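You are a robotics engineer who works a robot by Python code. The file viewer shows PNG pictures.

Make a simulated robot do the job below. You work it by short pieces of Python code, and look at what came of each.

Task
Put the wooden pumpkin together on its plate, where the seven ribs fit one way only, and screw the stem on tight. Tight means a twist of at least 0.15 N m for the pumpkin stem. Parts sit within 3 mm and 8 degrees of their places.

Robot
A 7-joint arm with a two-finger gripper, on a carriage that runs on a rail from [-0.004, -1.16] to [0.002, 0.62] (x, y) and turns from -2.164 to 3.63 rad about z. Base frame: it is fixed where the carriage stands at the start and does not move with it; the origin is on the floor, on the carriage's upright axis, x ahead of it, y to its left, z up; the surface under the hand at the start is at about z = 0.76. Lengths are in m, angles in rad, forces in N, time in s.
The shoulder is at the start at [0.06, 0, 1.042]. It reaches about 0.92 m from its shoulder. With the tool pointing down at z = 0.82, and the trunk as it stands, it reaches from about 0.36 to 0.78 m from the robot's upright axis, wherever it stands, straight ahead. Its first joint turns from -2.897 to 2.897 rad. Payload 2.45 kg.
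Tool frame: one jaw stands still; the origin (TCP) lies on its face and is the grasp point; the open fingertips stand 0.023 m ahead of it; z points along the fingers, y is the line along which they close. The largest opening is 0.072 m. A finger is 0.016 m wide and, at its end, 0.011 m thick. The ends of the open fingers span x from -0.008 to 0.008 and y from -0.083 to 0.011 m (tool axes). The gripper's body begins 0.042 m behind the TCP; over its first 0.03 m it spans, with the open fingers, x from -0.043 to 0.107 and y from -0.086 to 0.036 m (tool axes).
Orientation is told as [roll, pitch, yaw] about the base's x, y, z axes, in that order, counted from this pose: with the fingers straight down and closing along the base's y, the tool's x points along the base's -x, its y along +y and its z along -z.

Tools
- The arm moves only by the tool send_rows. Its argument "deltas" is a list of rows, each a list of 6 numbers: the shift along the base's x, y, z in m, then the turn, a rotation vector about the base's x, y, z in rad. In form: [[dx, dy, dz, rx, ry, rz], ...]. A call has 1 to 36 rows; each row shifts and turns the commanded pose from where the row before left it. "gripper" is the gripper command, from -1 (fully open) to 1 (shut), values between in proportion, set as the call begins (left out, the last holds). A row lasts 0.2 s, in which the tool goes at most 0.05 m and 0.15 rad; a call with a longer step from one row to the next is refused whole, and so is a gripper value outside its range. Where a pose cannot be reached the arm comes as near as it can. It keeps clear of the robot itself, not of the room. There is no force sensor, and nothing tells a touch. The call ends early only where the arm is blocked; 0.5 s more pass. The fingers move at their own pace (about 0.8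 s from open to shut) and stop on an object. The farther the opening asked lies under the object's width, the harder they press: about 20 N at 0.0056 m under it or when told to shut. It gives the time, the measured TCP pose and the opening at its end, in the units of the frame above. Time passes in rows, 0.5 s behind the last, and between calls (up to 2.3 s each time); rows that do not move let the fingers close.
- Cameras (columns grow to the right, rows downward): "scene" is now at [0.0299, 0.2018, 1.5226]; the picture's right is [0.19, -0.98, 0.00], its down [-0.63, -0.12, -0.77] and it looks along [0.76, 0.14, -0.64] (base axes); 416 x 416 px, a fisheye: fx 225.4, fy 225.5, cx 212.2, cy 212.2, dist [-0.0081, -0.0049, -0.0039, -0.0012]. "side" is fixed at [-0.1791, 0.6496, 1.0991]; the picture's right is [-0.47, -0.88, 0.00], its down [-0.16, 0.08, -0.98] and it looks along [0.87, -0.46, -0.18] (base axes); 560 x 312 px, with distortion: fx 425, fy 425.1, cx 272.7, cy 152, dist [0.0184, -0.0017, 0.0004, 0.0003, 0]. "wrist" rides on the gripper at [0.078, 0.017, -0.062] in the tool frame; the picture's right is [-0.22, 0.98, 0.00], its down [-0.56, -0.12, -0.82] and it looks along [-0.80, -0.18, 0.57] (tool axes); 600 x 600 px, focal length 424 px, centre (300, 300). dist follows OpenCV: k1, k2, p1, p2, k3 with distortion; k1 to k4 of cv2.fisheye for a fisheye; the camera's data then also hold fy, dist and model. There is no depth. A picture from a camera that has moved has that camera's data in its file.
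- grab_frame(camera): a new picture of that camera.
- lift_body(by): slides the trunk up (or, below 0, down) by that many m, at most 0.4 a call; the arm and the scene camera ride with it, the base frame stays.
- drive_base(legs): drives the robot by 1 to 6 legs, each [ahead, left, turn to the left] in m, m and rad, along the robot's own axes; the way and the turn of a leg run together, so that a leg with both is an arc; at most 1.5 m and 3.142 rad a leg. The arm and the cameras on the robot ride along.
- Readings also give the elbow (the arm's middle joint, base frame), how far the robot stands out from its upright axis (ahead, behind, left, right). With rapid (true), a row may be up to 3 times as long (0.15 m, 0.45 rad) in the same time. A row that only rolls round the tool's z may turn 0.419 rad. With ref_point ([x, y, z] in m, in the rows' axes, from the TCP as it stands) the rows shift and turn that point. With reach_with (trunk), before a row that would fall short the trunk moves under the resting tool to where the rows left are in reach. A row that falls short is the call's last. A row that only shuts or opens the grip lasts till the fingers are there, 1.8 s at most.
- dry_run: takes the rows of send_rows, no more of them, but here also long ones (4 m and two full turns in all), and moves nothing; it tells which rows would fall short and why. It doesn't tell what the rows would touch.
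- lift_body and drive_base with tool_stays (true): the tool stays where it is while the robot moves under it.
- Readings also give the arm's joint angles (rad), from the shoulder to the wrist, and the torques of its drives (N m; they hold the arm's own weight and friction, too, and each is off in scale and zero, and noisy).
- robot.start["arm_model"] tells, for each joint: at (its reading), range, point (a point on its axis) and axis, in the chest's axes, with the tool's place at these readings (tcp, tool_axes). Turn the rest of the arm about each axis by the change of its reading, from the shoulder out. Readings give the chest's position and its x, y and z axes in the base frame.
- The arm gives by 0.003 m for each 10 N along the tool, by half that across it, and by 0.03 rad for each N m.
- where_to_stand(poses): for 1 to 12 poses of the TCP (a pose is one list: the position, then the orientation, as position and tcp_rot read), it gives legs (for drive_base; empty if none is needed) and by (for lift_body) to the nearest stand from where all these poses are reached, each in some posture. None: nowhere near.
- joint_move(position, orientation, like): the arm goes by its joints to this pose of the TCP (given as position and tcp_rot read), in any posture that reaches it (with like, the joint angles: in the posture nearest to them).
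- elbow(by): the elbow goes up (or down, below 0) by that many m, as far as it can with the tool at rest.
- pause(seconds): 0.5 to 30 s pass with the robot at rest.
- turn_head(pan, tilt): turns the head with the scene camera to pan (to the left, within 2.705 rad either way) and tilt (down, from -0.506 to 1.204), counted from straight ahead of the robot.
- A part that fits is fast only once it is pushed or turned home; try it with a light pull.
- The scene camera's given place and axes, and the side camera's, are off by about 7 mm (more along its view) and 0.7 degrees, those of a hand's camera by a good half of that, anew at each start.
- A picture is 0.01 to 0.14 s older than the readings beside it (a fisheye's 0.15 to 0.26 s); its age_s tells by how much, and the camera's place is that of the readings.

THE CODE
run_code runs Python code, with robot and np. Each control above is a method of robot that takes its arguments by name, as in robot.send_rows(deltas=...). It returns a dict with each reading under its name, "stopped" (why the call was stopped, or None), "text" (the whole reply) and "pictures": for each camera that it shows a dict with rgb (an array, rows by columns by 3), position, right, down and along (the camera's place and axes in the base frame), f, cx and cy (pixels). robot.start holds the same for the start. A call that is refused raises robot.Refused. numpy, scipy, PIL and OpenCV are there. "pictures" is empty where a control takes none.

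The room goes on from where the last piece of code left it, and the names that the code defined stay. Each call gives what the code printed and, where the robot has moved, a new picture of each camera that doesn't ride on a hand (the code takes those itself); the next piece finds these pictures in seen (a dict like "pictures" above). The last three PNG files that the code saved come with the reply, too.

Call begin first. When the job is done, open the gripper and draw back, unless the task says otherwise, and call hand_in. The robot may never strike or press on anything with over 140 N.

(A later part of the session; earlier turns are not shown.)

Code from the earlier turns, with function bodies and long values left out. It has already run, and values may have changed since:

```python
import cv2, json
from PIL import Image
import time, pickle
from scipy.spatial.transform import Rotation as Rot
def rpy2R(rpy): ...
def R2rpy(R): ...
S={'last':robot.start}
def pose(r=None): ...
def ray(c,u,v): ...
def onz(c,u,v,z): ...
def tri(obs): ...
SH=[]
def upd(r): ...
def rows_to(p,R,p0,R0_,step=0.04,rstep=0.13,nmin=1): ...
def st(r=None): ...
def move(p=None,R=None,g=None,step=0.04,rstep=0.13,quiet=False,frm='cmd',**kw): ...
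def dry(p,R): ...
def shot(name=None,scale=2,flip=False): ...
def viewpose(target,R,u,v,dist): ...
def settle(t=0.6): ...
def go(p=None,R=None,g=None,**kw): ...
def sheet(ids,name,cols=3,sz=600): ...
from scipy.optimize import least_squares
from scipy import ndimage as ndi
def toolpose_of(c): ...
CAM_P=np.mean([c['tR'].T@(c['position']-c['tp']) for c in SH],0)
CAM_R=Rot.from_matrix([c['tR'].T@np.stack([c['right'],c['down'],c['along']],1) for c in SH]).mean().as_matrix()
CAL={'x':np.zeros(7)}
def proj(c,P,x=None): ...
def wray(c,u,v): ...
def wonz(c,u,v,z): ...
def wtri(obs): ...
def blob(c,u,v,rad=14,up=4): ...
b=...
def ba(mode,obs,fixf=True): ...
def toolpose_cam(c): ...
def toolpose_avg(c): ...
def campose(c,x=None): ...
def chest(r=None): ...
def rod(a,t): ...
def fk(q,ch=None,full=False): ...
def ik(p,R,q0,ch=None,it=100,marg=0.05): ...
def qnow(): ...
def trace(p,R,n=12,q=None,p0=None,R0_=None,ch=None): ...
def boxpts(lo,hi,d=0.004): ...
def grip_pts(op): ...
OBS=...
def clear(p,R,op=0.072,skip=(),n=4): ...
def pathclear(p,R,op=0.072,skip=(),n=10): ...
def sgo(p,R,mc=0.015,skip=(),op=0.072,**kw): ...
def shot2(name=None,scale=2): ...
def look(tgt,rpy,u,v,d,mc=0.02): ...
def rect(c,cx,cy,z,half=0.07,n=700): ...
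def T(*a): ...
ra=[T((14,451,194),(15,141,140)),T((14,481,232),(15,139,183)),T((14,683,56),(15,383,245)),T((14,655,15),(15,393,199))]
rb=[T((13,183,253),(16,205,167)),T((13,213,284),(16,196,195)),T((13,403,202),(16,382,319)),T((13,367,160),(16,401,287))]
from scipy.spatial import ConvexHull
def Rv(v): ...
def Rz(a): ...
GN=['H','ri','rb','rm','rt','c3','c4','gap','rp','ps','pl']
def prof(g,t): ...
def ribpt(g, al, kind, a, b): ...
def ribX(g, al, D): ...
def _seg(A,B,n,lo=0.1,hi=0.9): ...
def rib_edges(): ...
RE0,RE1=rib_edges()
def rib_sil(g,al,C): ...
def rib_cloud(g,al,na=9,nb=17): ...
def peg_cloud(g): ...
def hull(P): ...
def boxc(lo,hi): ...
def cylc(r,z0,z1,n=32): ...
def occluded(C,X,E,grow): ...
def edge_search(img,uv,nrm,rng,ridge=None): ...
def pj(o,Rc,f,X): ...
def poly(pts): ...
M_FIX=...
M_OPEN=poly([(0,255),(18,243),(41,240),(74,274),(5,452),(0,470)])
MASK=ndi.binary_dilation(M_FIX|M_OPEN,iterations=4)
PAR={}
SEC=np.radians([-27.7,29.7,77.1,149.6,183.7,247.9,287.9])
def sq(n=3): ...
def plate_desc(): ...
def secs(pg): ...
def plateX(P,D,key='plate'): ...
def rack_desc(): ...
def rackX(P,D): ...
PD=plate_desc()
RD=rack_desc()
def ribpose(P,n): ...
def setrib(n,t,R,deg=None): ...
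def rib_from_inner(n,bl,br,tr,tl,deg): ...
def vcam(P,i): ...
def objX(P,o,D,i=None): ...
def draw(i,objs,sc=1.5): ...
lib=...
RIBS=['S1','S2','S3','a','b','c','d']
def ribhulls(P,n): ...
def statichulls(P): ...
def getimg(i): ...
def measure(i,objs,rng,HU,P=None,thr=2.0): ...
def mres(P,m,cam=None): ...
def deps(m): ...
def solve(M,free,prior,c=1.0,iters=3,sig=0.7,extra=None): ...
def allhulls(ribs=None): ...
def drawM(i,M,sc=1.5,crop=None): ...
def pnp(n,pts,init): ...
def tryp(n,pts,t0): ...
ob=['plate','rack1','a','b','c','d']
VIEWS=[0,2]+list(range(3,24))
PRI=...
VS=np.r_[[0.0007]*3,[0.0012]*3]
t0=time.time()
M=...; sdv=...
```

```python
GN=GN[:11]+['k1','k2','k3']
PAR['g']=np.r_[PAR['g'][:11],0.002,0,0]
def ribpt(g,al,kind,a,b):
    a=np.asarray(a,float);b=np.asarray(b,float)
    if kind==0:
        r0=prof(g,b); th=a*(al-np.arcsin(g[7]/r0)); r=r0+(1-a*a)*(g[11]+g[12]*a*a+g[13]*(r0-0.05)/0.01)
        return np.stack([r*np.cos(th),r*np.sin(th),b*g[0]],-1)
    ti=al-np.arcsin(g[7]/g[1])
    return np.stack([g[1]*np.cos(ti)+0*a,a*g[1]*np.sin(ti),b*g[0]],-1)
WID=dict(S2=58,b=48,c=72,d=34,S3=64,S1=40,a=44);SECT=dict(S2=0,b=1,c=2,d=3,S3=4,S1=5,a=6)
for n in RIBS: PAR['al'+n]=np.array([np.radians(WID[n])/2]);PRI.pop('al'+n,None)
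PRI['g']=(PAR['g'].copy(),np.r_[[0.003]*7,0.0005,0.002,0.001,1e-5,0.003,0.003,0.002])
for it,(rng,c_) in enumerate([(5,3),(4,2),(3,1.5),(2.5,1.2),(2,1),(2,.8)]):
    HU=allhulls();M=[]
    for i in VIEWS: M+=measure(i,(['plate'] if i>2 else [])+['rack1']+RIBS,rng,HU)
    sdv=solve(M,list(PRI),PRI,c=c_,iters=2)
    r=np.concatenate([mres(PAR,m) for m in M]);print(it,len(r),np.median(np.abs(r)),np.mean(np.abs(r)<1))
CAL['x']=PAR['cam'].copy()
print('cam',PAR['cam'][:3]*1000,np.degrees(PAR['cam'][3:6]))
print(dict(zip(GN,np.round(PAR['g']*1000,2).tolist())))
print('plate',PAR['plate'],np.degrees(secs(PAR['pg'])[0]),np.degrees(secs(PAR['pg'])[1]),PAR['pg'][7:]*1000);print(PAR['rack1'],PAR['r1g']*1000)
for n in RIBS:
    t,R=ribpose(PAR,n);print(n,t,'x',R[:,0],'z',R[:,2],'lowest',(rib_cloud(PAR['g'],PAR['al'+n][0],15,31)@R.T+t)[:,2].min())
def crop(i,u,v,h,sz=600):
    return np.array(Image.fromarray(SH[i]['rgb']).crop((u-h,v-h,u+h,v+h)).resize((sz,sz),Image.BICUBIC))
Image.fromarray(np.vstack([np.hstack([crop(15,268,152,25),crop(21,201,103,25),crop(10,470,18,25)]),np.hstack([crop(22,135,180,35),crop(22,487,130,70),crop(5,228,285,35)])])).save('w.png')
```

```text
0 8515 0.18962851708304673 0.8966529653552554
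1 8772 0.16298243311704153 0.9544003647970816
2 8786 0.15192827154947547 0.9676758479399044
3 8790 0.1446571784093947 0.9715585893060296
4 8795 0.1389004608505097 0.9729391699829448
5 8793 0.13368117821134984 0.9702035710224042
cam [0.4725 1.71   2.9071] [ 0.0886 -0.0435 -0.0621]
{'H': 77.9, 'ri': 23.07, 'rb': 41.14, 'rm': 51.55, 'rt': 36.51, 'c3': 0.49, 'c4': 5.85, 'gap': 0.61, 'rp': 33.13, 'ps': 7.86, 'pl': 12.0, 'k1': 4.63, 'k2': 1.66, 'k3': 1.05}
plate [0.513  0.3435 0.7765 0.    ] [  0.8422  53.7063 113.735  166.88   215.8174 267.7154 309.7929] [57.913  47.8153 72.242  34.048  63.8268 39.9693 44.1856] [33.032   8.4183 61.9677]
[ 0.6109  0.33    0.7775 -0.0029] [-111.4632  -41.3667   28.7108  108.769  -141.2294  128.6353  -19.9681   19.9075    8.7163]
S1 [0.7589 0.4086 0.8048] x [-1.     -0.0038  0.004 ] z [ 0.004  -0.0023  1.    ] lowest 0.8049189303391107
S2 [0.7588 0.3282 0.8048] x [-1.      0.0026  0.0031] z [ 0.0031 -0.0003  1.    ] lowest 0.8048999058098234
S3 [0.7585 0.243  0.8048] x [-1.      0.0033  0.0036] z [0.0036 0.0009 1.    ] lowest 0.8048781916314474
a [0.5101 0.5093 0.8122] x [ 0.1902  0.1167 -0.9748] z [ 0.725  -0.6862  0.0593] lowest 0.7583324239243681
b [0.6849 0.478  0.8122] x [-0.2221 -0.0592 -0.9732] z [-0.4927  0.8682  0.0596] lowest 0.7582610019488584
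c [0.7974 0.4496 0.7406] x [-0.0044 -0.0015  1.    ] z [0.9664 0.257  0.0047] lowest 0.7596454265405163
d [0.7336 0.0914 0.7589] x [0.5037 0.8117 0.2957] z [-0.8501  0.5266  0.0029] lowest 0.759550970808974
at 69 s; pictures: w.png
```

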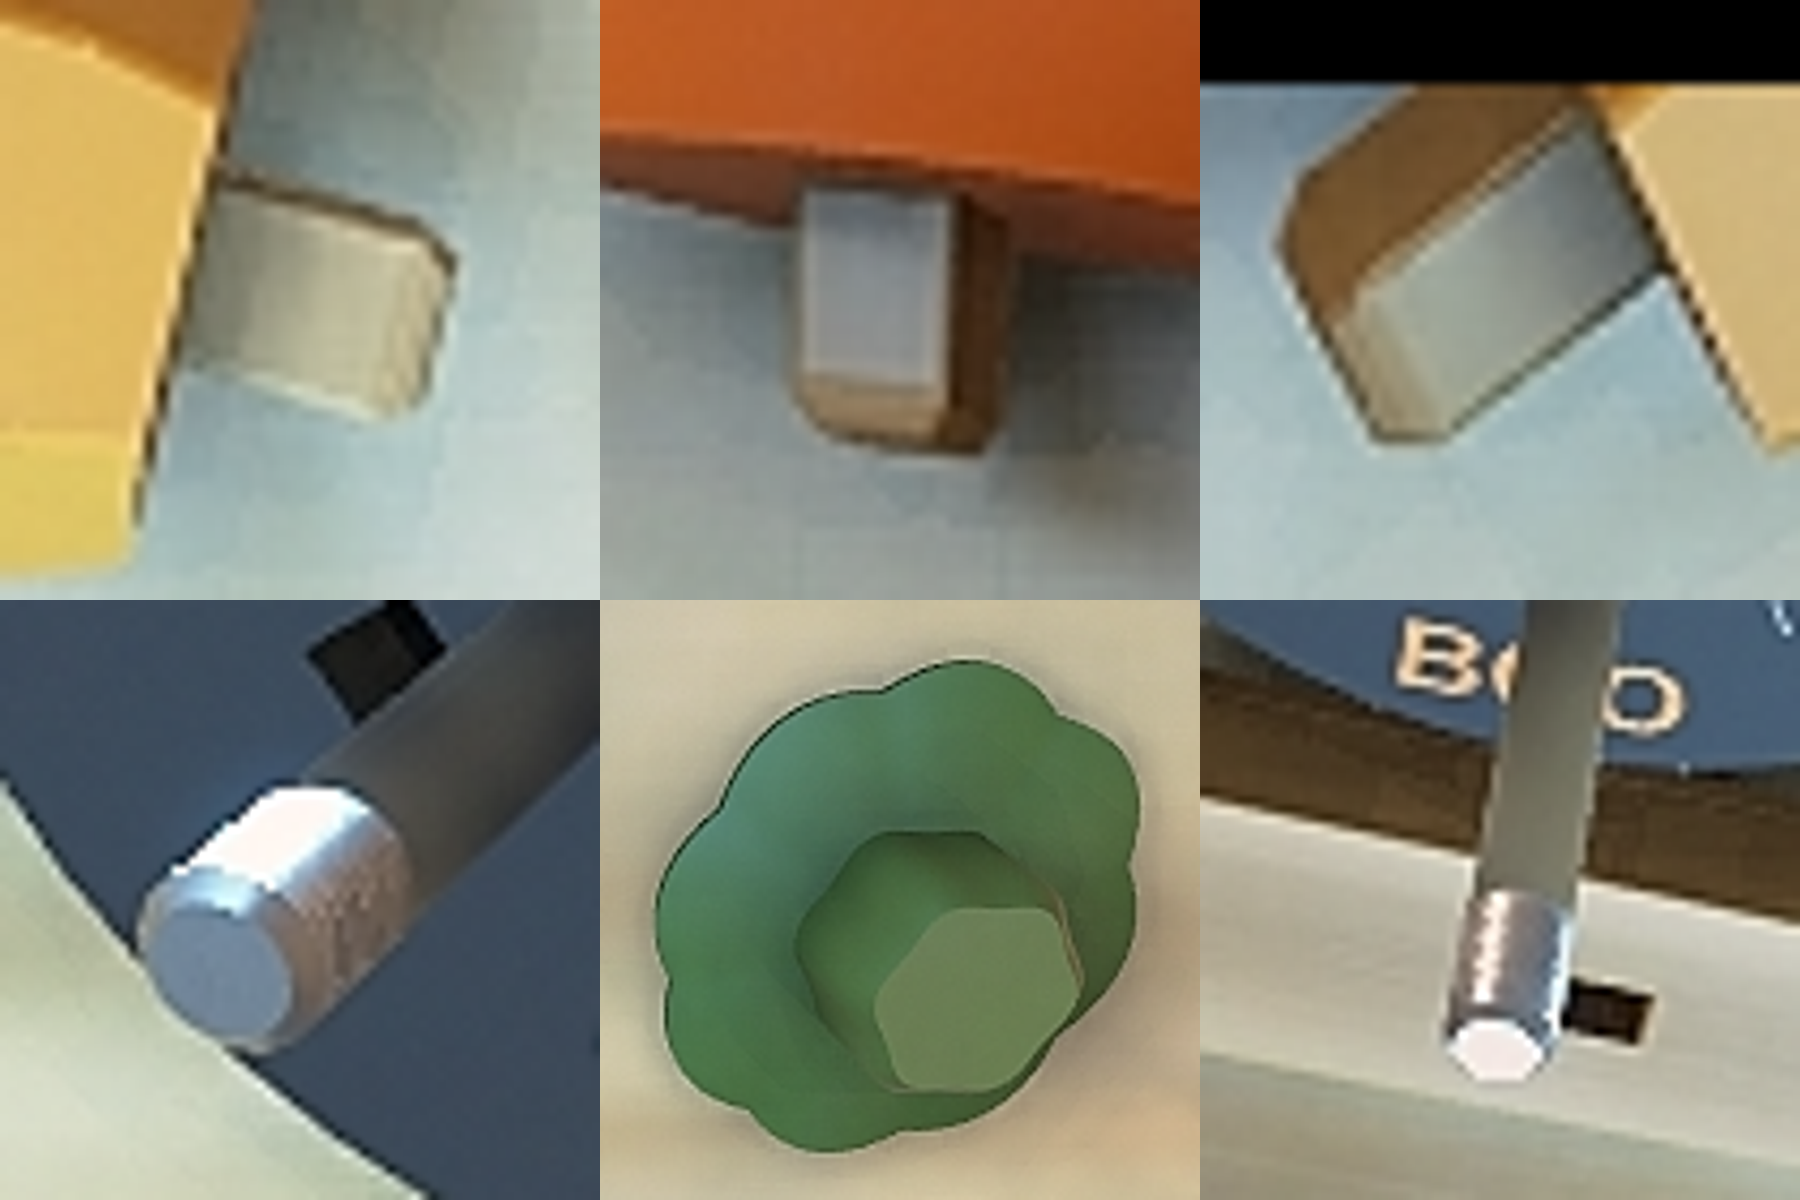

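```python
for i in VIEWS:
    c=SH[i]
    if 'fp' not in c:
        pt,Rt=toolpose_avg(c);d=PAR['v%d'%i];c['fp'],c['fR']=pt+d[:3],Rv(d[3:])@Rt;PAR['v%d'%i]=np.zeros(6)
def camtool():
    x=PAR['cam'];return CAM_P+x[:3],CAM_R@Rv(x[3:6]),424.1
def tool_onx(u,v,x):
    o,Rc,f=camtool();d=Rc@np.array([(u-300)/f,(v-300)/f,1]);return o+d*(x-o[0])/d[0]
for u,v in[(290.5,197.5),(303,195),(322,194),(334,200),(346,240),(347,275),(353,300),(361,350),(366,400),(370,446),(303,446),(303,405),(286,403)]: print((u,v),tool_onx(u,v,0.008)*1000)
im=cv2.resize(SH[22]['rgb'],None,fx=3,fy=3,interpolation=cv2.INTER_CUBIC)
def box_draw(im,lo,hi,cam,sc,col):
    C=boxc(lo,hi);uv=pj(*cam,C)*sc
    for a in range(8):
        for b in range(a):
            if bin(a^b).count('1')==1: cv2.line(im,tuple(np.round(uv[a]).astype(int)),tuple(np.round(uv[b]).astype(int)),col,1,cv2.LINE_AA)
box_draw(im,[-.008,0,-.042],[.008,.011,.023],camtool(),3,(0,255,0));box_draw(im,[-.008,-.0832,-.042],[.008,-.0722,.023],camtool(),3,(0,255,0))
Image.fromarray(im[500:1500,:1300]).save('w.png')
print('rod top',wtri([(SH[22],100+220/600*70,145+370/600*70),(SH[5],193+298/600*70,250+450/600*70),(SH[23],202/1.5,297/1.5),(SH[4],125,325)]))
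print('stem top',wtri([(SH[22],417+378/600*140,60+398/600*140),(SH[23],592/1.5,462/1.5),(SH[2],107,210),(SH[17],154/1.5,598/1.5)]))
print('table edge',[wonz(SH[20],u/1.5,v/1.5,0.76) for u,v in[(668,10),(676,300),(685,650)]])
print('table2 edge',[wonz(SH[20],u/1.5,v/1.5,0.76) for u,v in[(733,150),(733,400),(733,780)]])
print('sheet corner',wtri([(SH[20],768/1.5,224/1.5),(SH[12],170/1.5,258/1.5),(SH[19],857/1.5,297/1.5)]))
print('table front',[wonz(SH[22],u/1.5,v/1.5,0.76) for u,v in[(100,507),(790,507)]])
print('sill',wtri([(SH[11],219/1.5,672/1.5),(SH[17],832/1.5,665/1.5)]), wtri([(SH[10],55/1.5,680/1.5),(SH[17],832/1.5,665/1.5)]))
print('wall foot',[wonz(SH[11],u/1.5,v/1.5,0.76) for u,v in[(235,488),(700,440)]])
```

```text
(290.5, 197.5) [ 8.      0.7768 23.3718]
(303, 195) [ 8.      4.008  23.5016]
(322, 194) [ 8.      8.8321 22.6673]
(334, 200) [ 8.     11.7097 19.7839]
(346, 240) [ 8.     13.8046  6.1577]
(347, 275) [ 8.     13.4074 -3.762 ]
(353, 300) [  8.      14.2091 -10.3162]
(361, 350) [  8.      14.8867 -21.7546]
(366, 400) [  8.      14.9556 -31.4843]
(370, 446) [  8.      14.915  -39.2797]
(303, 446) [  8.       3.8324 -38.5974]
(303, 405) [  8.       3.8526 -31.4581]
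(286, 403) [  8.       0.7385 -30.8263]
rod top (array([0.5136, 0.3436, 0.866 ]), array([1.7423, 0.1438, 1.4308, 0.49  ]))
stem top (array([0.4976, 0.1877, 0.7909]), array([2.3781, 1.0763, 0.93  , 1.8005]))
table edge [array([0.7744, 0.129 , 0.76  ]), array([0.6762, 0.1291, 0.76  ]), array([0.5166, 0.1296, 0.76  ])]
table2 edge [array([0.7268, 0.1079, 0.76  ]), array([0.6339, 0.1082, 0.76  ]), array([0.4405, 0.1087, 0.76  ])]
sheet corner (array([0.7001, 0.0972, 0.7629]), array([1.1072, 1.6644, 0.5188]))
table front [array([0.3529, 0.4882, 0.76  ]), array([0.3522, 0.1317, 0.76  ])]
sill (array([0.8464, 0.1711, 0.9089]), array([15.8167, 19.7817])) (array([0.849 , 0.1649, 0.906 ]), array([14.3603, 16.4317]))
wall foot [array([0.8928, 0.1238, 0.76  ]), array([0.9023, 0.4117, 0.76  ])]
at 69 s; pictures: w.png
```

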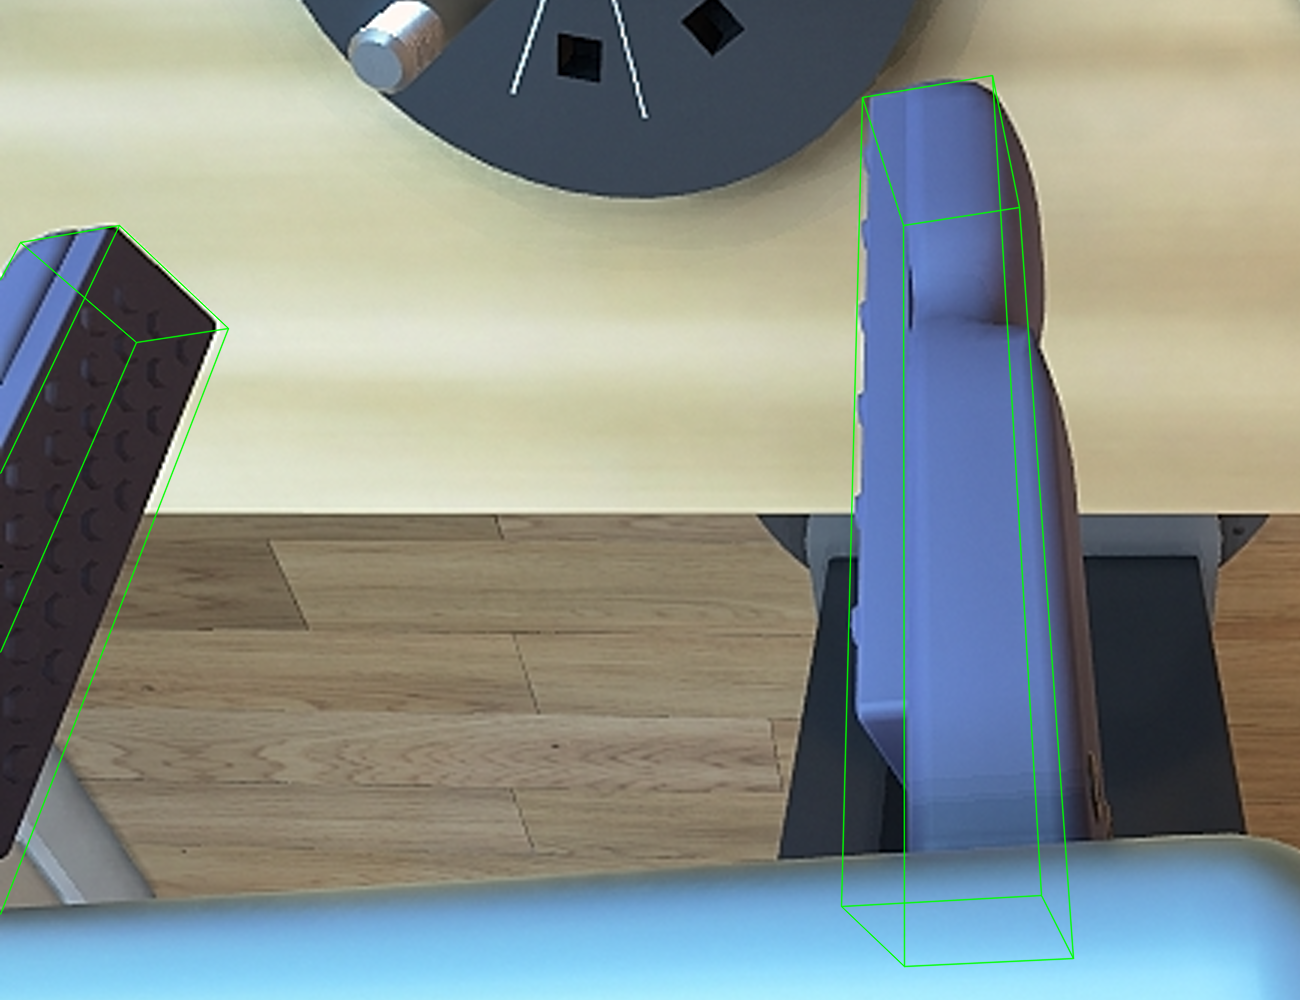

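```python
OBS.update(table=([0.352,0.129,0.5],[0.9,1.4,0.76]),table2=([0.352,-1.2,0.5],[0.9,0.108,0.76]),sill=([0.84,0.15,0.895],[1.0,1.3,0.95]),wall=([0.895,-1.5,0.5],[1.2,1.5,2]),
  sheet=([0.697,-0.35,0.75],[0.9,0.099,1.04]),rod=([0.509,0.3395,0.75],[0.517,0.3475,0.867]),plate=([0.451,0.2815,0.75],[0.575,0.4055,0.7765]),
  rack1=([0.591,0.188,0.75],[0.631,0.459,0.7775]),stem=([0.469,0.159,0.75],[0.527,0.217,0.793]))
def refine(c,objs,free=(),sched=((5,3),(3,1.5),(2,1),(2,.8)),ribs=None,pri=None,vs=VS,extra=None):
    i=c['id'];PAR.setdefault('v%d'%i,np.zeros(6));pr=dict(PRI);pr['v%d'%i]=(np.zeros(6),vs);pr.update(pri or {})
    for rng,c_ in sched:
        M=measure(i,objs,rng,allhulls(ribs));sdv=solve(M,['v%d'%i]+list(free),pr,c=c_,iters=2,extra=extra)
    c['M']=M;c['sd']=sdv
    c['fit']={m['o']:(len(m['D']),round(float(np.mean(np.abs(mres(PAR,m))<1)),2)) for m in M}
    return vpose(c)
def vpose(c):
    pt,Rt=toolpose_avg(c);d=PAR.get('v%d'%c['id'],np.zeros(6));return pt+d[:3],Rv(d[3:])@Rt
def rerr(R,R2): return np.round(np.degrees(Rot.from_matrix(R@R2.T).as_rotvec()),2)
R=rpy2R([0,0,-1.57]);sgo([0.53,0.30,0.93],R)
base=None
for d in [(0,0,0),(.5,0,0),(.5,0,0),(.5,0,0),(-.5,0,0),(-.5,0,0),(0,.5,0),(0,.5,0),(0,-.5,0),(0,0,-1),(0,0,-1),(0,0,1)]:
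    move(S['cmd'][0]+np.array(d)/1000,quiet=True);settle()
    c=shot2();p,Rm=refine(c,['plate','rack1'],sched=((4,2),(2,1)))
    print(d,'vis-cmd',np.round((p-S['cmd'][0])*1000,2),rerr(Rm,R),'tcp-vis',np.round((c['tp']-p)*1000,1),'cam-vis',np.round((toolpose_cam(c)[0]-p)*1000,1),'fk-vis',np.round((fk(c['q'])[0]-p)*1000,1),c['fit'])
```

```text
p [0.528  0.2989 0.9325] err mm [-2.  -1.1  2.5] rot err [-0.   -0.4  -0.11] open 0.0722 q [-0.169, 0.585, -0.18, 1.967, -0.003, 0.695, 1.278]
shot 24
(0, 0, 0) vis-cmd [-1.22 -1.93  2.45] [ 0.01 -0.42 -0.06] tcp-vis [-0.8  0.8 -0.1] cam-vis [-0.5 -0.6  0.2] fk-vis [0.1 0.7 0.5] {'plate': (18, 1.0), 'rack1': (34, 1.0)}
shot 25
(0.5, 0, 0) vis-cmd [-1.78 -0.75  2.66] [-0.03 -0.37 -0.06] tcp-vis [-0.4  1.7  0.3] cam-vis [-0.8 -0.2  0.8] fk-vis [0.5 0.4 0.2] {'plate': (19, 1.0), 'rack1': (34, 1.0)}
shot 26
(0.5, 0, 0) vis-cmd [-1.04 -1.2   2.01] [-0.01 -0.42 -0.05] tcp-vis [-1.   0.3  0.9] cam-vis [-0.6 -0.6  0.3] fk-vis [0.8 1.  0.6] {'plate': (19, 1.0), 'rack1': (34, 1.0)}
shot 27
(0.5, 0, 0) vis-cmd [-1.55 -1.2   2.01] [-0.01 -0.42 -0.05] tcp-vis [-1.   0.3  0.9] cam-vis [-0.6 -0.6  0.3] fk-vis [0.7 1.  0.6] {'plate': (19, 1.0), 'rack1': (34, 1.0)}
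shot 28
(-0.5, 0, 0) vis-cmd [-1.05 -1.2   2.  ] [-0.01 -0.42 -0.05] tcp-vis [-1.   0.3  0.9] cam-vis [-0.6 -0.6  0.3] fk-vis [0.7 1.  0.6] {'plate': (19, 1.0), 'rack1': (34, 1.0)}
shot 29
(-0.5, 0, 0) vis-cmd [-1.15 -0.88  1.81] [ 0.   -0.39 -0.05] tcp-vis [ 0.9 -0.6  0.2] cam-vis [-1.  -0.2 -0.5] fk-vis [0.7 0.5 1.1] {'plate': (19, 1.0), 'rack1': (34, 1.0)}
shot 30
(0, 0.5, 0) vis-cmd [-1.44 -0.34  0.85] [ 0.   -0.42 -0.06] tcp-vis [-0.1 -0.4 -0.2] cam-vis [-0.5  0.5 -0.3] fk-vis [1.3 1.3 1.1] {'plate': (24, 1.0), 'rack1': (37, 0.97)}
shot 31
(0, 0.5, 0) vis-cmd [-0.33 -0.5   1.98] [-0.03 -0.38 -0.06] tcp-vis [0.4 1.4 0.6] cam-vis [-0.4  0.5 -0.1] fk-vis [0.4 1.2 0.6] {'plate': (24, 1.0), 'rack1': (37, 1.0)}
shot 32
(0, -0.5, 0) vis-cmd [-0.09 -1.    2.  ] [-0.03 -0.36 -0.1 ] tcp-vis [-0.2  0.6 -0. ] cam-vis [-0.1 -0.5  1.3] fk-vis [0.1 1.3 0.6] {'plate': (21, 1.0), 'rack1': (35, 1.0)}
shot 33
(0, 0, -1) vis-cmd [-1.28 -1.24  1.91] [-0.03 -0.42 -0.07] tcp-vis [-0.4 -0.4  1.1] cam-vis [-1.5  0.4  0.1] fk-vis [0.8 0.4 1. ] {'plate': (21, 1.0), 'rack1': (35, 1.0)}
shot 34
(0, 0, -1) vis-cmd [-0.12 -1.06  2.89] [-0.02 -0.37 -0.09] tcp-vis [ 0.3  0.5 -0.3] cam-vis [-0.8 -0.   0.2] fk-vis [0.5 0.3 0.8] {'plate': (22, 1.0), 'rack1': (36, 1.0)}
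shot 35
(0, 0, 1) vis-cmd [-0.13 -1.06  1.93] [-0.02 -0.37 -0.09] tcp-vis [ 0.3  0.5 -0.3] cam-vis [-0.8 -0.   0.2] fk-vis [0.4 0.3 0.7] {'plate': (22, 1.0), 'rack1': (36, 1.0)}
at 84 s; pictures: scene, side
```

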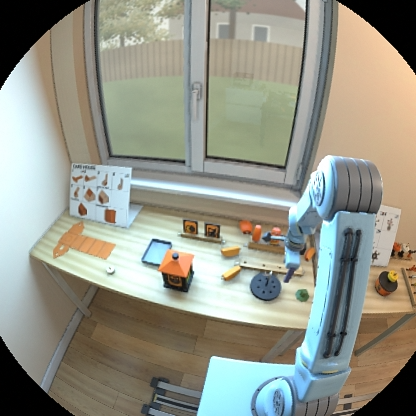

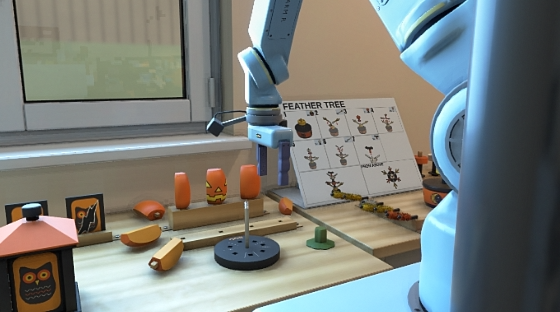

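```python
for i in range(9,36):
    c=SH[i];p,R=vpose(c);pf,Rf=fk(c['q'],c['ch'])
    print(i,'fk',np.round(pf*1000,1),'fk-vis',np.round((pf-p)*1000,1),rerr(Rf,R),'chest',c['ch'][0],np.round(Rot.from_matrix(c['ch'][1]).as_rotvec(),4),c['q'])
```

```text
9 fk [671.7 473.2 940.3] fk-vis [-0.5 -1.7 -0.1] [-0.01  0.03 -0.13] chest [0.     0.276  1.0421] [0.     0.     0.0109] [-0.202  0.974  0.19   1.098 -0.527  1.388 -0.009]
10 fk [676.  394.3 941.5] fk-vis [-0.5 -1.   0.7] [-0.03 -0.09 -0.06] chest [0.     0.276  1.0421] [0.     0.     0.0108] [-0.079  0.93   0.185  1.189 -0.513  1.332 -0.101]
11 fk [675.4 314.6 939.1] fk-vis [-0.4 -1.2  0. ] [-0.05 -0.   -0.05] chest [0.     0.276  1.0421] [0.     0.     0.0108] [ 0.044  0.906  0.176  1.248 -0.504  1.292 -0.206]
12 fk [706.7 219.2 908. ] fk-vis [-0.3 -0.5 -0.2] [-0.03  0.03  0.02] chest [0.     0.276  1.0421] [0.     0.     0.0108] [ 0.152  1.058  0.101  1.012 -0.473  1.443 -0.18 ]
13 fk [640.4 572.9 929. ] fk-vis [ 0.4 -0.6  0.6] [ 0.01  0.01 -0.05] chest [0.0004 0.2765 1.0406] [0.     0.     0.0109] [-0.382  1.148  0.195  0.768 -0.703  1.85  -0.361]
14 fk [580.3 466.3 933. ] fk-vis [0.5 0.7 0.9] [ 0.02  0.08 -0.04] chest [0.0009 0.2771 1.0417] [0.     0.     0.0108] [-0.201  0.934  0.243  1.279 -0.654  1.672 -0.34 ]
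15 fk [487.4 520.4 920. ] fk-vis [ 0.8 -0.5  0.9] [-0.03  0.04 -0.09] chest [0.0009 0.2771 1.0417] [0.     0.     0.0109] [-0.335  0.771  0.377  1.714 -0.883  1.253 -0.635]
16 fk [597.6 525.7 939.3] fk-vis [ 0.9 -0.1  0.9] [-0.01 -0.13 -0.06] chest [0.0008 0.2771 1.0417] [0.     0.     0.0108] [-0.335  0.93   0.309  1.258 -0.948  1.541 -0.97 ]
17 fk [784.8 327.9 981.2] fk-vis [0.8 0.5 0.4] [ 0.01  0.08 -0.11] chest [0.0009 0.2771 1.042 ] [0.     0.     0.0108] [ 0.014  1.126 -0.08   0.668  0.033  1.541  1.189]
18 fk [751.8 343.6 951.2] fk-vis [0.8 0.7 0.9] [0.   0.06 0.02] chest [0.0008 0.2771 1.0416] [0.     0.     0.0109] [-0.058  0.853 -0.08   1.417  0.684  0.541  1.82 ]
19 fk [721.6 240.5 949.5] fk-vis [1.  0.9 0.7] [ 0.1   0.04 -0.03] chest [0.0009 0.2771 1.0416] [0.     0.     0.0108] [-0.08   0.78  -0.255  1.616  0.901  0.309  2.093]
20 fk [679.1 198.4 927.8] fk-vis [ 0.7 -0.   0.2] [ 0.03  0.11 -0.01] chest [0.0008 0.2771 1.0416] [0.     0.     0.0108] [ 0.38   0.754  0.298  1.805  1.068 -0.073  1.836]
21 fk [757.9 350.3 935.9] fk-vis [0.9 0.5 1.2] [-0.11  0.02  0.04] chest [0.0008 0.2771 1.0422] [0.     0.     0.0109] [0.059 0.881 0.117 1.459 0.841 0.356 1.679]
22 fk [509.  278.9 926.4] fk-vis [0.9 0.2 0.8] [ 0.01 -0.01 -0.06] chest [0.0008 0.2771 1.0422] [0.     0.     0.0108] [-0.038  0.496 -0.082  2.25   1.002  0.119  1.937]
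23 fk [556.6 297.1 926.7] fk-vis [0.7 0.5 1.1] [-0.02 -0.07 -0.08] chest [0.0008 0.2771 1.0422] [0.     0.     0.0109] [ 0.009  0.595 -0.061  2.     0.534  0.506  1.536]
24 fk [528.9 298.8 932.9] fk-vis [0.1 0.7 0.5] [-0.    0.1  -0.14] chest [0.0008 0.2771 1.0422] [0.     0.     0.0109] [-0.169  0.585 -0.18   1.967 -0.003  0.695  1.278]
25 fk [529.2 299.6 932.9] fk-vis [0.5 0.4 0.2] [ 0.   -0.05 -0.02] chest [0.0008 0.2771 1.0422] [0.     0.     0.0109] [-0.171  0.585 -0.18   1.967 -0.003  0.693  1.279]
26 fk [530.8 299.8 932.6] fk-vis [0.8 1.  0.6] [-0.01 -0.02 -0.01] chest [0.0009 0.2771 1.0422] [0.     0.     0.0108] [-0.171  0.588 -0.18   1.962 -0.003  0.695  1.278]
27 fk [530.7 299.8 932.6] fk-vis [0.7 1.  0.6] [-0.01 -0.02 -0.01] chest [0.0008 0.2771 1.0422] [0.     0.     0.0108] [-0.171  0.588 -0.18   1.962 -0.003  0.695  1.278]
28 fk [530.7 299.8 932.6] fk-vis [0.7 1.  0.6] [-0.01 -0.02 -0.  ] chest [0.0008 0.2771 1.0422] [0.     0.     0.0109] [-0.171  0.588 -0.18   1.962 -0.003  0.695  1.278]
29 fk [530.  299.7 932.9] fk-vis [0.7 0.5 1.1] [-0.03 -0.08 -0.02] chest [0.0009 0.2771 1.0422] [0.     0.     0.0109] [-0.171  0.586 -0.18   1.965 -0.003  0.693  1.279]
30 fk [530.3 301.4 931.9] fk-vis [1.3 1.3 1.1] [-0.08 -0.14  0.17] chest [0.0009 0.2771 1.0422] [0.     0.     0.0109] [-0.175  0.588 -0.18   1.965 -0.002  0.689  1.281]
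31 fk [530.6 301.7 932.6] fk-vis [0.4 1.2 0.6] [ 0.02 -0.06  0.07] chest [0.0008 0.2771 1.0422] [0.     0.     0.0109] [-0.175  0.588 -0.18   1.962 -0.003  0.695  1.281]
32 fk [530.5 300.8 932.6] fk-vis [0.1 1.3 0.6] [ 0.03 -0.04  0.08] chest [0.0008 0.2771 1.0422] [0.     0.     0.0109] [-0.173  0.588 -0.18   1.962 -0.003  0.696  1.279]
33 fk [530.  299.6 931.9] fk-vis [0.8 0.4 1. ] [-0.02 -0.05  0.01] chest [0.0008 0.2771 1.0422] [0.     0.     0.0109] [-0.171  0.588 -0.18   1.965 -0.002  0.691  1.279]
34 fk [530.9 299.8 931.7] fk-vis [0.5 0.3 0.8] [-0.01 -0.06 -0.01] chest [0.0009 0.2771 1.0422] [0.     0.     0.0109] [-0.171  0.59  -0.18   1.962 -0.002  0.693  1.279]
35 fk [530.8 299.8 931.7] fk-vis [0.4 0.3 0.7] [-0.01 -0.06 -0.01] chest [0.0008 0.2771 1.0422] [0.     0.     0.0109] [-0.171  0.59  -0.18   1.962 -0.002  0.693  1.279]
at 84 s; pictures: none, as the robot has not moved
```

```python
CH0=(np.array([0.0008,0.2771,1.042]),Rz(0.01085))
dd=np.array([np.r_[vpose(SH[i])[0]-fk(SH[i]['q'],CH0)[0],Rot.from_matrix(vpose(SH[i])[1]@fk(SH[i]['q'],CH0)[1].T).as_rotvec()] for i in range(9,24)])
print(dd.mean(0)*1000,dd.std(0)*1000)
FKD=dd.mean(0)
def fkc(q):
    p,R=fk(q,CH0);return p+FKD[:3],Rv(FKD[3:])@R
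def fuse(c):
    a=fkc(c['q']);b=toolpose_cam(c);w_=[.55,.27,.18]
    chd=c['ch'][0]-CH0[0]
    if np.linalg.norm(chd)>0.003: print('chest moved',chd);w_=[0,.55,.45]
    return w_[0]*a[0]+w_[1]*b[0]+w_[2]*c['tp'],Rot.from_matrix([a[1],b[1],c['tR']]).mean(w_).as_matrix()
M_BODY=ndi.binary_dilation(poly([(0,468),(410,444),(440,448),(470,485),(496,600),(0,600)]),iterations=4)
def finger_hulls(p,R,op):
    return [hull(boxc([-.0082,0,-.05],[.0082,.0145,.0235])@R.T+p),hull(boxc([-.0082,-op-.0155,-.05],[.0082,-op-.0002,.0235])@R.T+p)]
def grab(keep=True):
    r=robot.grab_frame(camera='wrist');c=dict(r['pictures']['wrist'])
    c['tp'],c['tR']=pose();c['q']=qnow();c['ch']=chest();c['op']=S['last']['opening'];c['tq']=np.array(S['last']['joint torques'])
    c['fp'],c['fR']=fuse(c);c['mask']=M_BODY
    if keep:
        c['id']=len(SH);SH.append(c);pickle.dump(c,open('shots/%03d.pkl'%c['id'],'wb'))
    return c
def mpose(): c=grab(False);return c['fp'],c['fR']
def refine(c,objs,free=(),sched=((5,3),(3,1.5),(2,1),(2,.8)),ribs=None,pri=None,vs=np.r_[[0.0004]*3,[0.001]*3],extra=None):
    i=c['id'];PAR.setdefault('v%d'%i,np.zeros(6));pr=dict(PRI);pr['v%d'%i]=(np.zeros(6),vs);pr.update(pri or {})
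    for rng,c_ in sched:
        HU=allhulls(ribs);HU['fing']=finger_hulls(*vpose(c),c['op'])
        M=measure(i,objs,rng,HU);sdv=solve(M,['v%d'%i]+list(free),pr,c=c_,iters=2,extra=extra)
    c['M']=M;c['sd']=sdv
    c['fit']={m['o']:(len(m['D']),round(float(np.mean(np.abs(mres(PAR,m))<1)),2)) for m in M}
    return vpose(c)
def nudge(dp,dr=(0,0,0)):
    r=upd(robot.send_rows(deltas=[[float(x) for x in list(dp)+list(dr)]]));settle(0.5)
def fine(tol=0.0005,rtol=0.2,n=4,gain=0.8,quiet=False):
    pc,Rc=S['cmd']
    for k in range(n+1):
        p,R=mpose();e=pc-p;er=Rot.from_matrix(Rc@R.T).as_rotvec()
        if (np.abs(e).max()<tol and np.degrees(np.abs(er).max())<rtol) or k==n: break
        assert np.linalg.norm(e)<0.012,e
        nudge(gain*e,gain*er)
    if not quiet: print('fine',k,'err mm',np.round(-e*1000,2),np.round(-np.degrees(er),2))
def gcmd(op): return float(np.clip(1-2*op/0.0722,-1,1))
def grip(g,wait=0.5):
    upd(robot.send_rows(deltas=[[0.]*6],gripper=float(g)));settle(wait);print('opening',S['last']['opening'])
def xin(n): 
    g=PAR['g'];return g[1]*np.cos(PAR['al'+n][0]-np.arcsin(g[7]/g[1]))
RG=np.array([[0,-1,0],[-1,0,0],[0,0,-1.]])  # tool axes (columns) in the rib frame, radial grasp
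def radial(n,t,R,gap=0,z=0.055): return t+R@[xin(n)-gap,0,z],R@RG
def upright(R): return Rz(np.arctan2(R[1,0],R[0,0]))
def show(c,name='w.png',sc=1.8): Image.fromarray(drawM(c['id'],c.get('M',[]),sc)).save(name)
t,R=ribpose(PAR,'S1');pg_,Rg=radial('S1',t,upright(R),0.003);print(pg_,R2rpy(Rg))
sgo(S['cmd'][0]+[0.05,0.03,0.04],Rg)
sgo(pg_+[0,0,0.065],Rg,mc=0.008);fine()
c=grab();print(refine(c,['S1','S2','S3','rack1'])[0]-c['fp'],c['fit']);show(c)
```

```text
[-0.6629 -0.2251 -0.7747  0.1355 -0.2122  0.788 ] [0.224  0.4353 0.6092 0.7958 1.1214 0.8319]
[0.7401 0.4086 0.8598] [ 0.     0.    -1.567]
p [0.5804 0.3306 0.9713] err mm [-0.1  0.1  2.3] rot err [-0.06 -0.23 -0.06] open 0.0722 q [-0.234, 0.616, -0.202, 1.738, -0.086, 0.932, 1.288]
p [0.7382 0.409  0.9308] err mm [-1.9  0.4  6. ] rot err [-0.06 -0.23 -0.06] open 0.0722 q [-0.253, 1.086, -0.187, 0.885, -0.22, 1.395, 1.279]
fine 4 err mm [ 0.01  0.04 -1.15] [ 0.15 -0.03  0.12]
[ 0.0003 -0.0003  0.0005] {'S1': (123, 0.92), 'S2': (38, 1.0), 'rack1': (82, 1.0)}
at 92 s; pictures: scene, side, w.png
```

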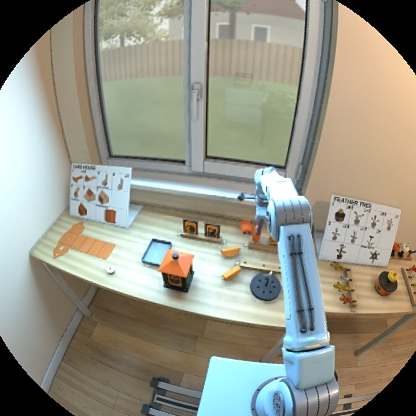

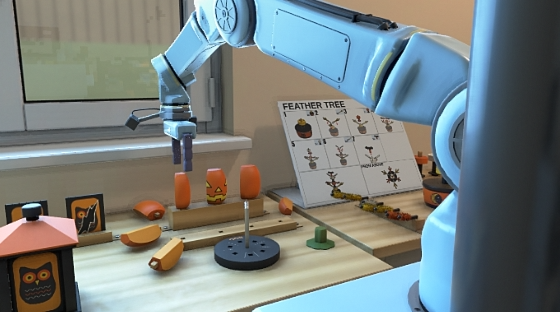

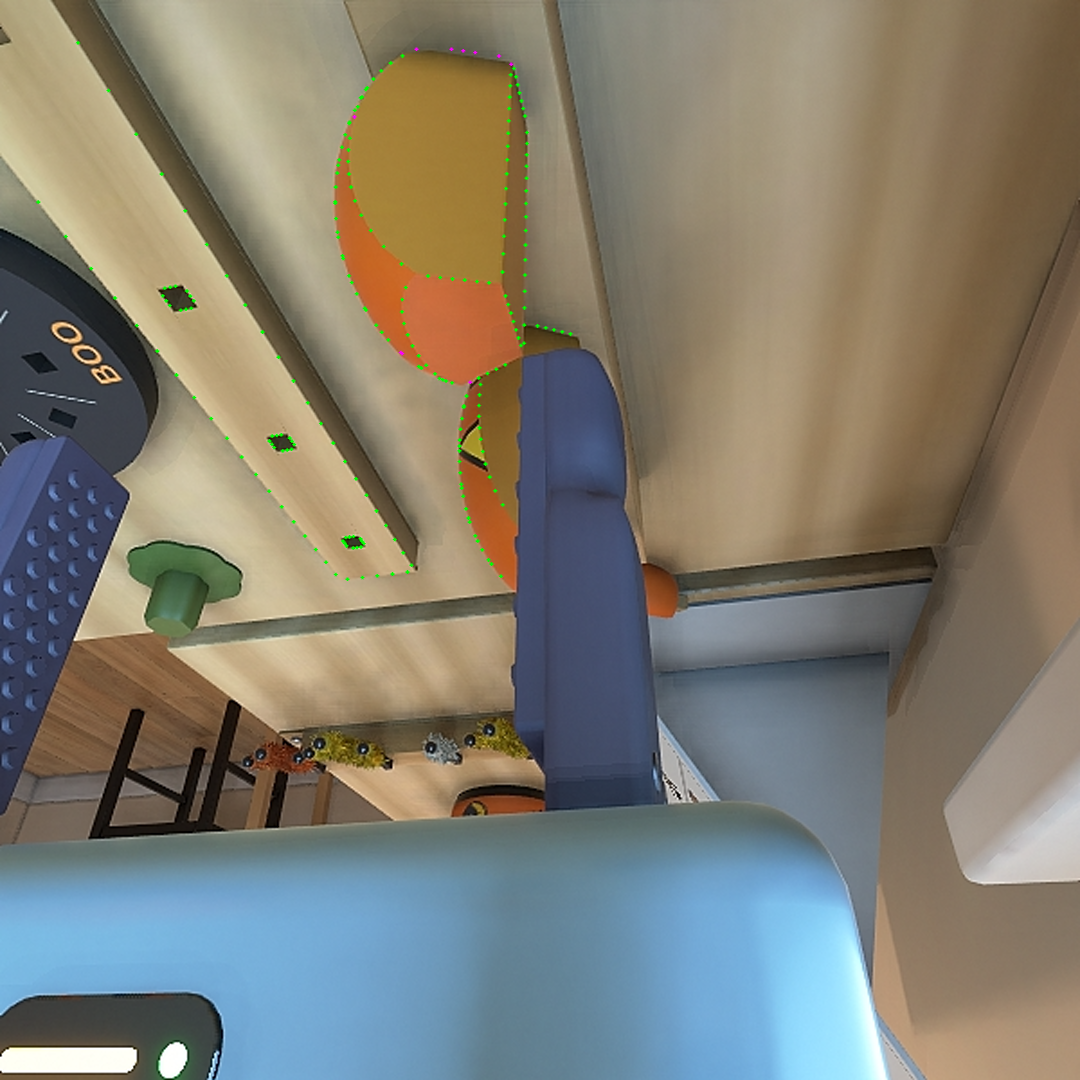

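```python
for k in range(3):
    settle(1.0);print(np.round((mpose()[0]-S['cmd'][0])*1000,2))
move(pg_+[0,0,0.05],step=0.008,quiet=True);settle();print(np.round((mpose()[0]-S['cmd'][0])*1000,2))
move(pg_,step=0.008,quiet=True);settle();print(np.round((mpose()[0]-S['cmd'][0])*1000,2))
fine()
c=grab();p,Rm=refine(c,['S1','S2','S3','rack1']);print(p-c['fp'],c['fit']);show(c)
t,R=ribpose(PAR,'S1');print('tcp in rib',R.T@(p-t)*1000,xin('S1')*1000)
```

```text
[ 0.15  0.05 -0.98]
[ 0.15  0.05 -0.98]
[ 0.15  0.05 -0.98]
[ 0.24  1.88 -1.76]
[ 0.64 -1.2  -0.86]
fine 4 err mm [-0.46  0.66 -1.17] [ 0.15 -0.    0.01]
[ 0.0003 -0.0004  0.0009] {'S1': (101, 0.82), 'S2': (7, 0.86), 'rack1': (48, 1.0)}
tcp in rib [19.2305 -0.3736 54.6494] 21.88198662887253
at 103 s; pictures: scene, side, w.png
```

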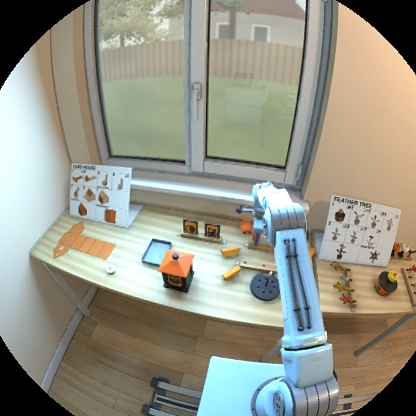

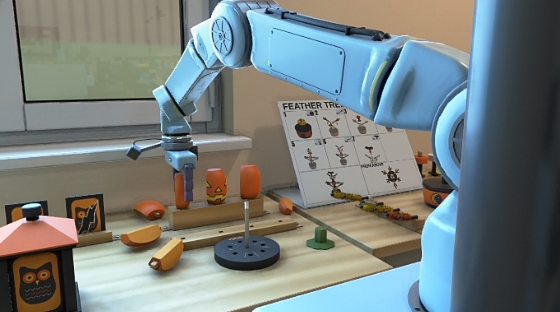

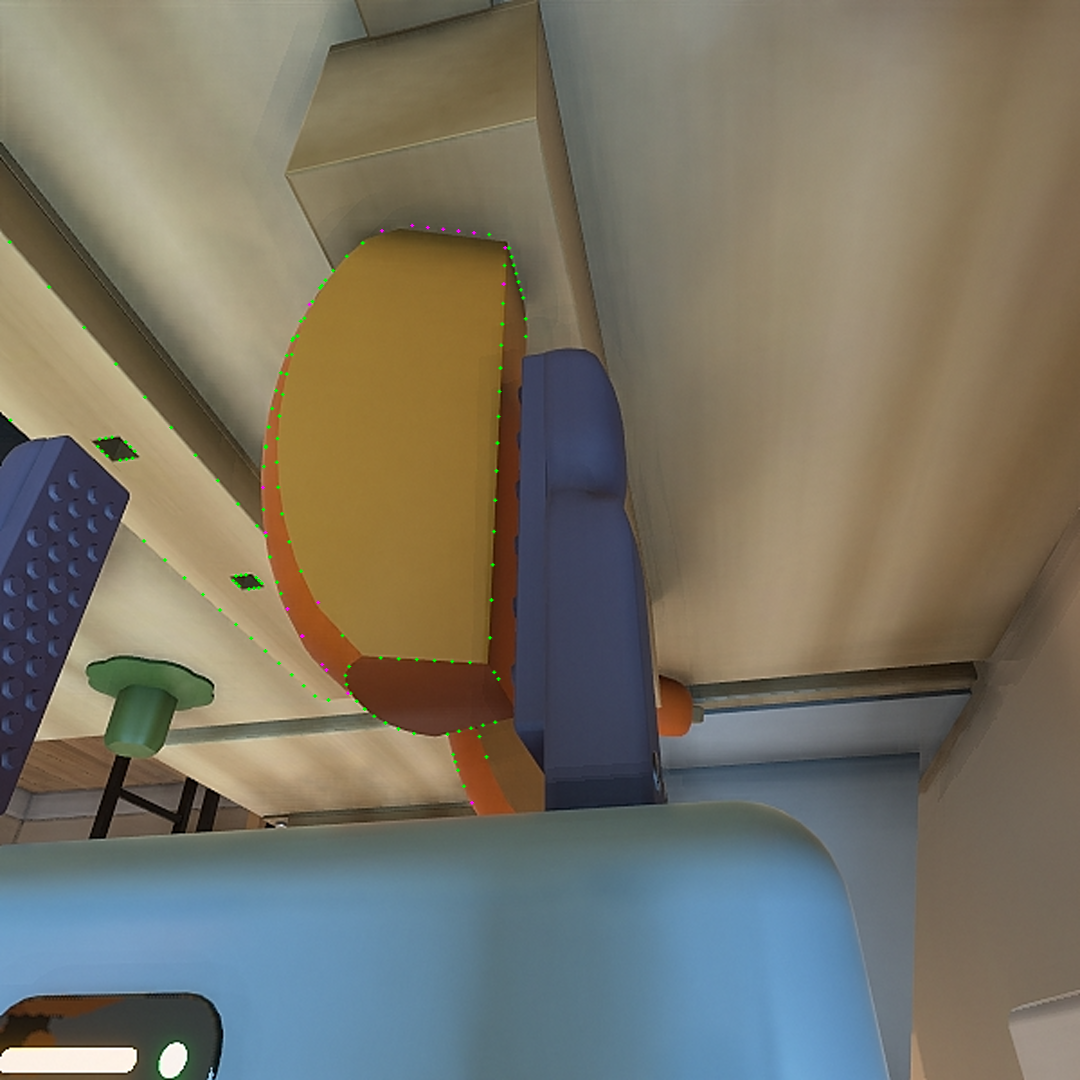

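```python
t,R=ribpose(PAR,'S1');pg_,Rg=radial('S1',t,upright(R),0.0)
move(pg_,quiet=True);settle();fine(tol=0.0007,n=2)
pb=mpose()[0];st()
grip(gcmd(0.042));grip(1);print('shift',(mpose()[0]-pb)*1000);st()
c=grab();PRI['S1']=(None,np.r_[[0.002]*3,[0.05]*3]);p,Rm=refine(c,['S1','S2','rack1'],free=['S1']);print(c['fit'])
def inhand(c,n):
    p,Rm=vpose(c);t,R=ribpose(PAR,n);return Rm.T@(t-p),Rm.T@R
def report(c,n):
    th,Rh=inhand(c,n);g=PAR['g']
    print(n,'tcp in rib mm',np.round(-Rh.T@th*1000,2),'xin',round(xin(n)*1000,2),'rot vs radial',rerr(Rh,RG.T),'peg tip in tool',np.round((th+Rh@[g[8],0,-g[10]])*1000,2),c['fit'])
report(c,'S1');HAND=inhand(c,'S1')
move(pg_+[0,0,0.02],step=0.003,quiet=True);settle();print(np.round((mpose()[0]-S['cmd'][0])*1000,2));st()
def held(n,objs=(),**kw):
    global HAND
    c=grab();setrib(n,c['fp']+c['fR']@HAND[0],c['fR']@HAND[1]);PRI[n]=(None,np.r_[[0.002]*3,[0.05]*3])
    refine(c,[n]+list(objs),free=[n]+list(kw.pop('free',[])),**kw);HAND=inhand(c,n);report(c,n);return c
c=held('S1',['rack1']);show(c)
```

```text
fine 2 err mm [-0.02  0.42 -0.92] [ 0.16 -0.01  0.1 ]
t 105.8 p [0.7367, 0.4092, 0.86] rpy [0.002, 0.003, -1.565] open 0.0722 q [-0.248, 1.173, -0.173, 0.915, -0.162, 1.255, 1.319] tq [-0.64, -28.26, -1.99, -7.88, 0.0, -0.07, -0.03]
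opening 0.0418
opening 0.0335
shift [-0.0032  0.0003  0.0005]
t 108.4 p [0.7367, 0.4092, 0.86] rpy [0.002, 0.003, -1.565] open 0.0335 q [-0.248, 1.173, -0.173, 0.915, -0.162, 1.255, 1.319] tq [-0.78, -28.08, -2.06, -7.06, 0.07, -0.14, -0.06]
{'S1': (85, 0.84), 'S2': (5, 1.0), 'rack1': (33, 0.97)}
S1 tcp in rib mm [22.52  0.47 54.19] xin 21.88 rot vs radial [ 0.65 -1.33  0.72] peg tip in tool [ -0.92 -11.35  66.07] {'S1': (85, 0.84), 'S2': (5, 1.0), 'rack1': (33, 0.97)}
[ 0.29 -0.08 -0.41]
t 110.9 p [0.737, 0.4073, 0.879] rpy [-0.004, 0.001, -1.566] open 0.0335 q [-0.25, 1.147, -0.18, 0.906, -0.176, 1.3, 1.304] tq [-0.83, -28.2, -2.34, -8.33, -0.02, -0.1, -0.09]
S1 tcp in rib mm [21.93 -0.41 54.95] xin 21.88 rot vs radial [ 0.06 -0.6   1.21] peg tip in tool [ -0.88 -11.28  66.93] {'S1': (88, 0.76), 'rack1': (26, 1.0)}
at 111 s; pictures: scene, side, w.png
```

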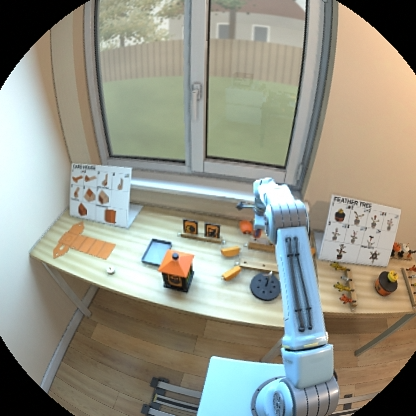

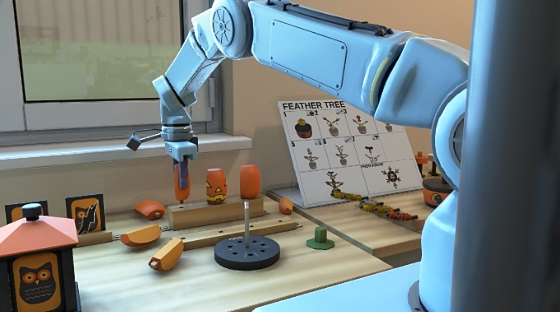

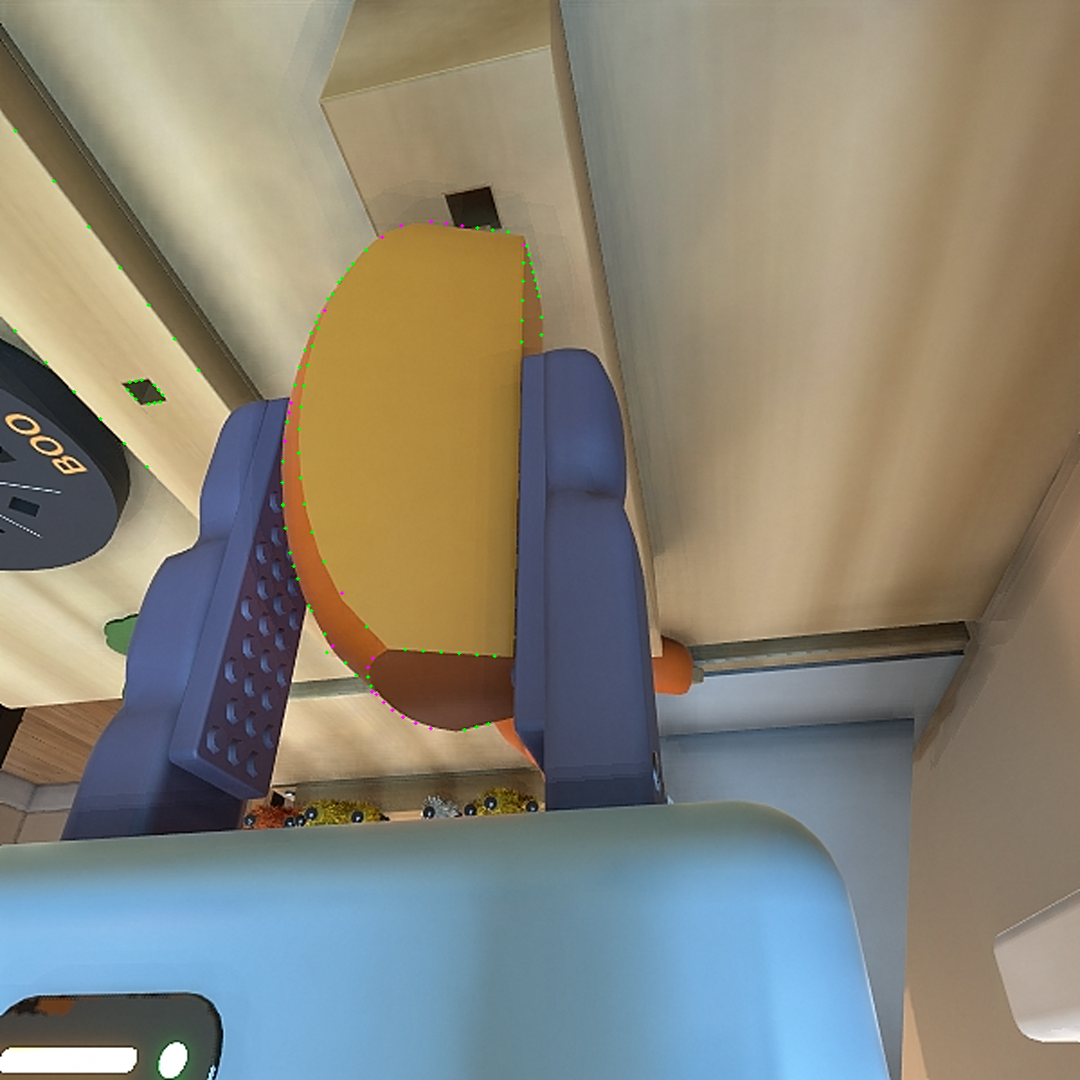

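```python
print(len(SH))
PAR['S1h']=PAR['S1'].copy();PAR['alS1h']=PAR['alS1'].copy()
setrib('S1',[0.7589,0.4086,0.8048],Rz(np.pi+0.0038))
HU=allhulls();MM=[]
for i in VIEWS: MM+=measure(i,RIBS,2,HU)
for i in (36,37): MM+=SH[i]['M']
import matplotlib;matplotlib.use('Agg');import matplotlib.pyplot as plt
rows=[]
for m in MM:
    if m['o'] not in RIBS: continue
    cam=vcam(PAR,m['i']);X=objX(PAR,m['o'],m['D']);r=mres(PAR,m);t,R=ribpose(PAR,m['o'])
    # signed outward residual (measured minus model), mm
    cen=pj(*cam,(t+R@[0.037,0,0.039])[None])[0];sg=np.sign(((m['uv']-cen)*m['n']).sum(1));dist=(X-cam[0])@cam[1][:,2]
    rows+=[np.r_[D,-s*e*d/424*1000] for D,s,e,d in zip(m['D'],sg,r,dist)]
rows=np.array(rows);fig,ax=plt.subplots(2,3,figsize=(15,9));ax=ax.ravel();b=rows[:,6]==0
sel=[('outer side edge vs z',b&(rows[:,0]==1)&(abs(rows[:,1])==1),2),('inner edge vs z',b&(rows[:,0]==0)&(abs(rows[:,1])==1),2),('silhouette vs z',b&(rows[:,0]==1)&(abs(rows[:,1])<1)&(rows[:,2]>0)&(rows[:,2]<1),2),('silhouette vs a',b&(rows[:,0]==1)&(abs(rows[:,1])<1)&(rows[:,2]>0)&(rows[:,2]<1),1),('top arc vs a',b&(rows[:,0]==1)&(rows[:,2]==1),1),('bottom side edge vs w',b&(abs(rows[:,1])==1)&(rows[:,2]==0),0)]
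for a,(tt,s,k) in zip(ax,sel): a.plot(rows[s,k]+np.random.randn(s.sum())*.005,rows[s,7],'.',ms=2);a.set_title(tt);a.set_ylim(-1,1);a.grid()
plt.tight_layout();plt.savefig('p.png',dpi=80)
Image.fromarray(np.hstack([crop(37,255,135,50),crop(39,260,135,50),crop(39,250,365,55)])).save('w.png')
```

```text
40
Traceback (most recent call last):
  File "code32", line 7, in <module>
    import matplotlib;matplotlib.use('Agg');import matplotlib.pyplot as plt
    ^^^^^^^^^^^^^^^^^
ModuleNotFoundError: No module named 'matplotlib'
at 111 s; pictures: none, as the robot has not moved
```

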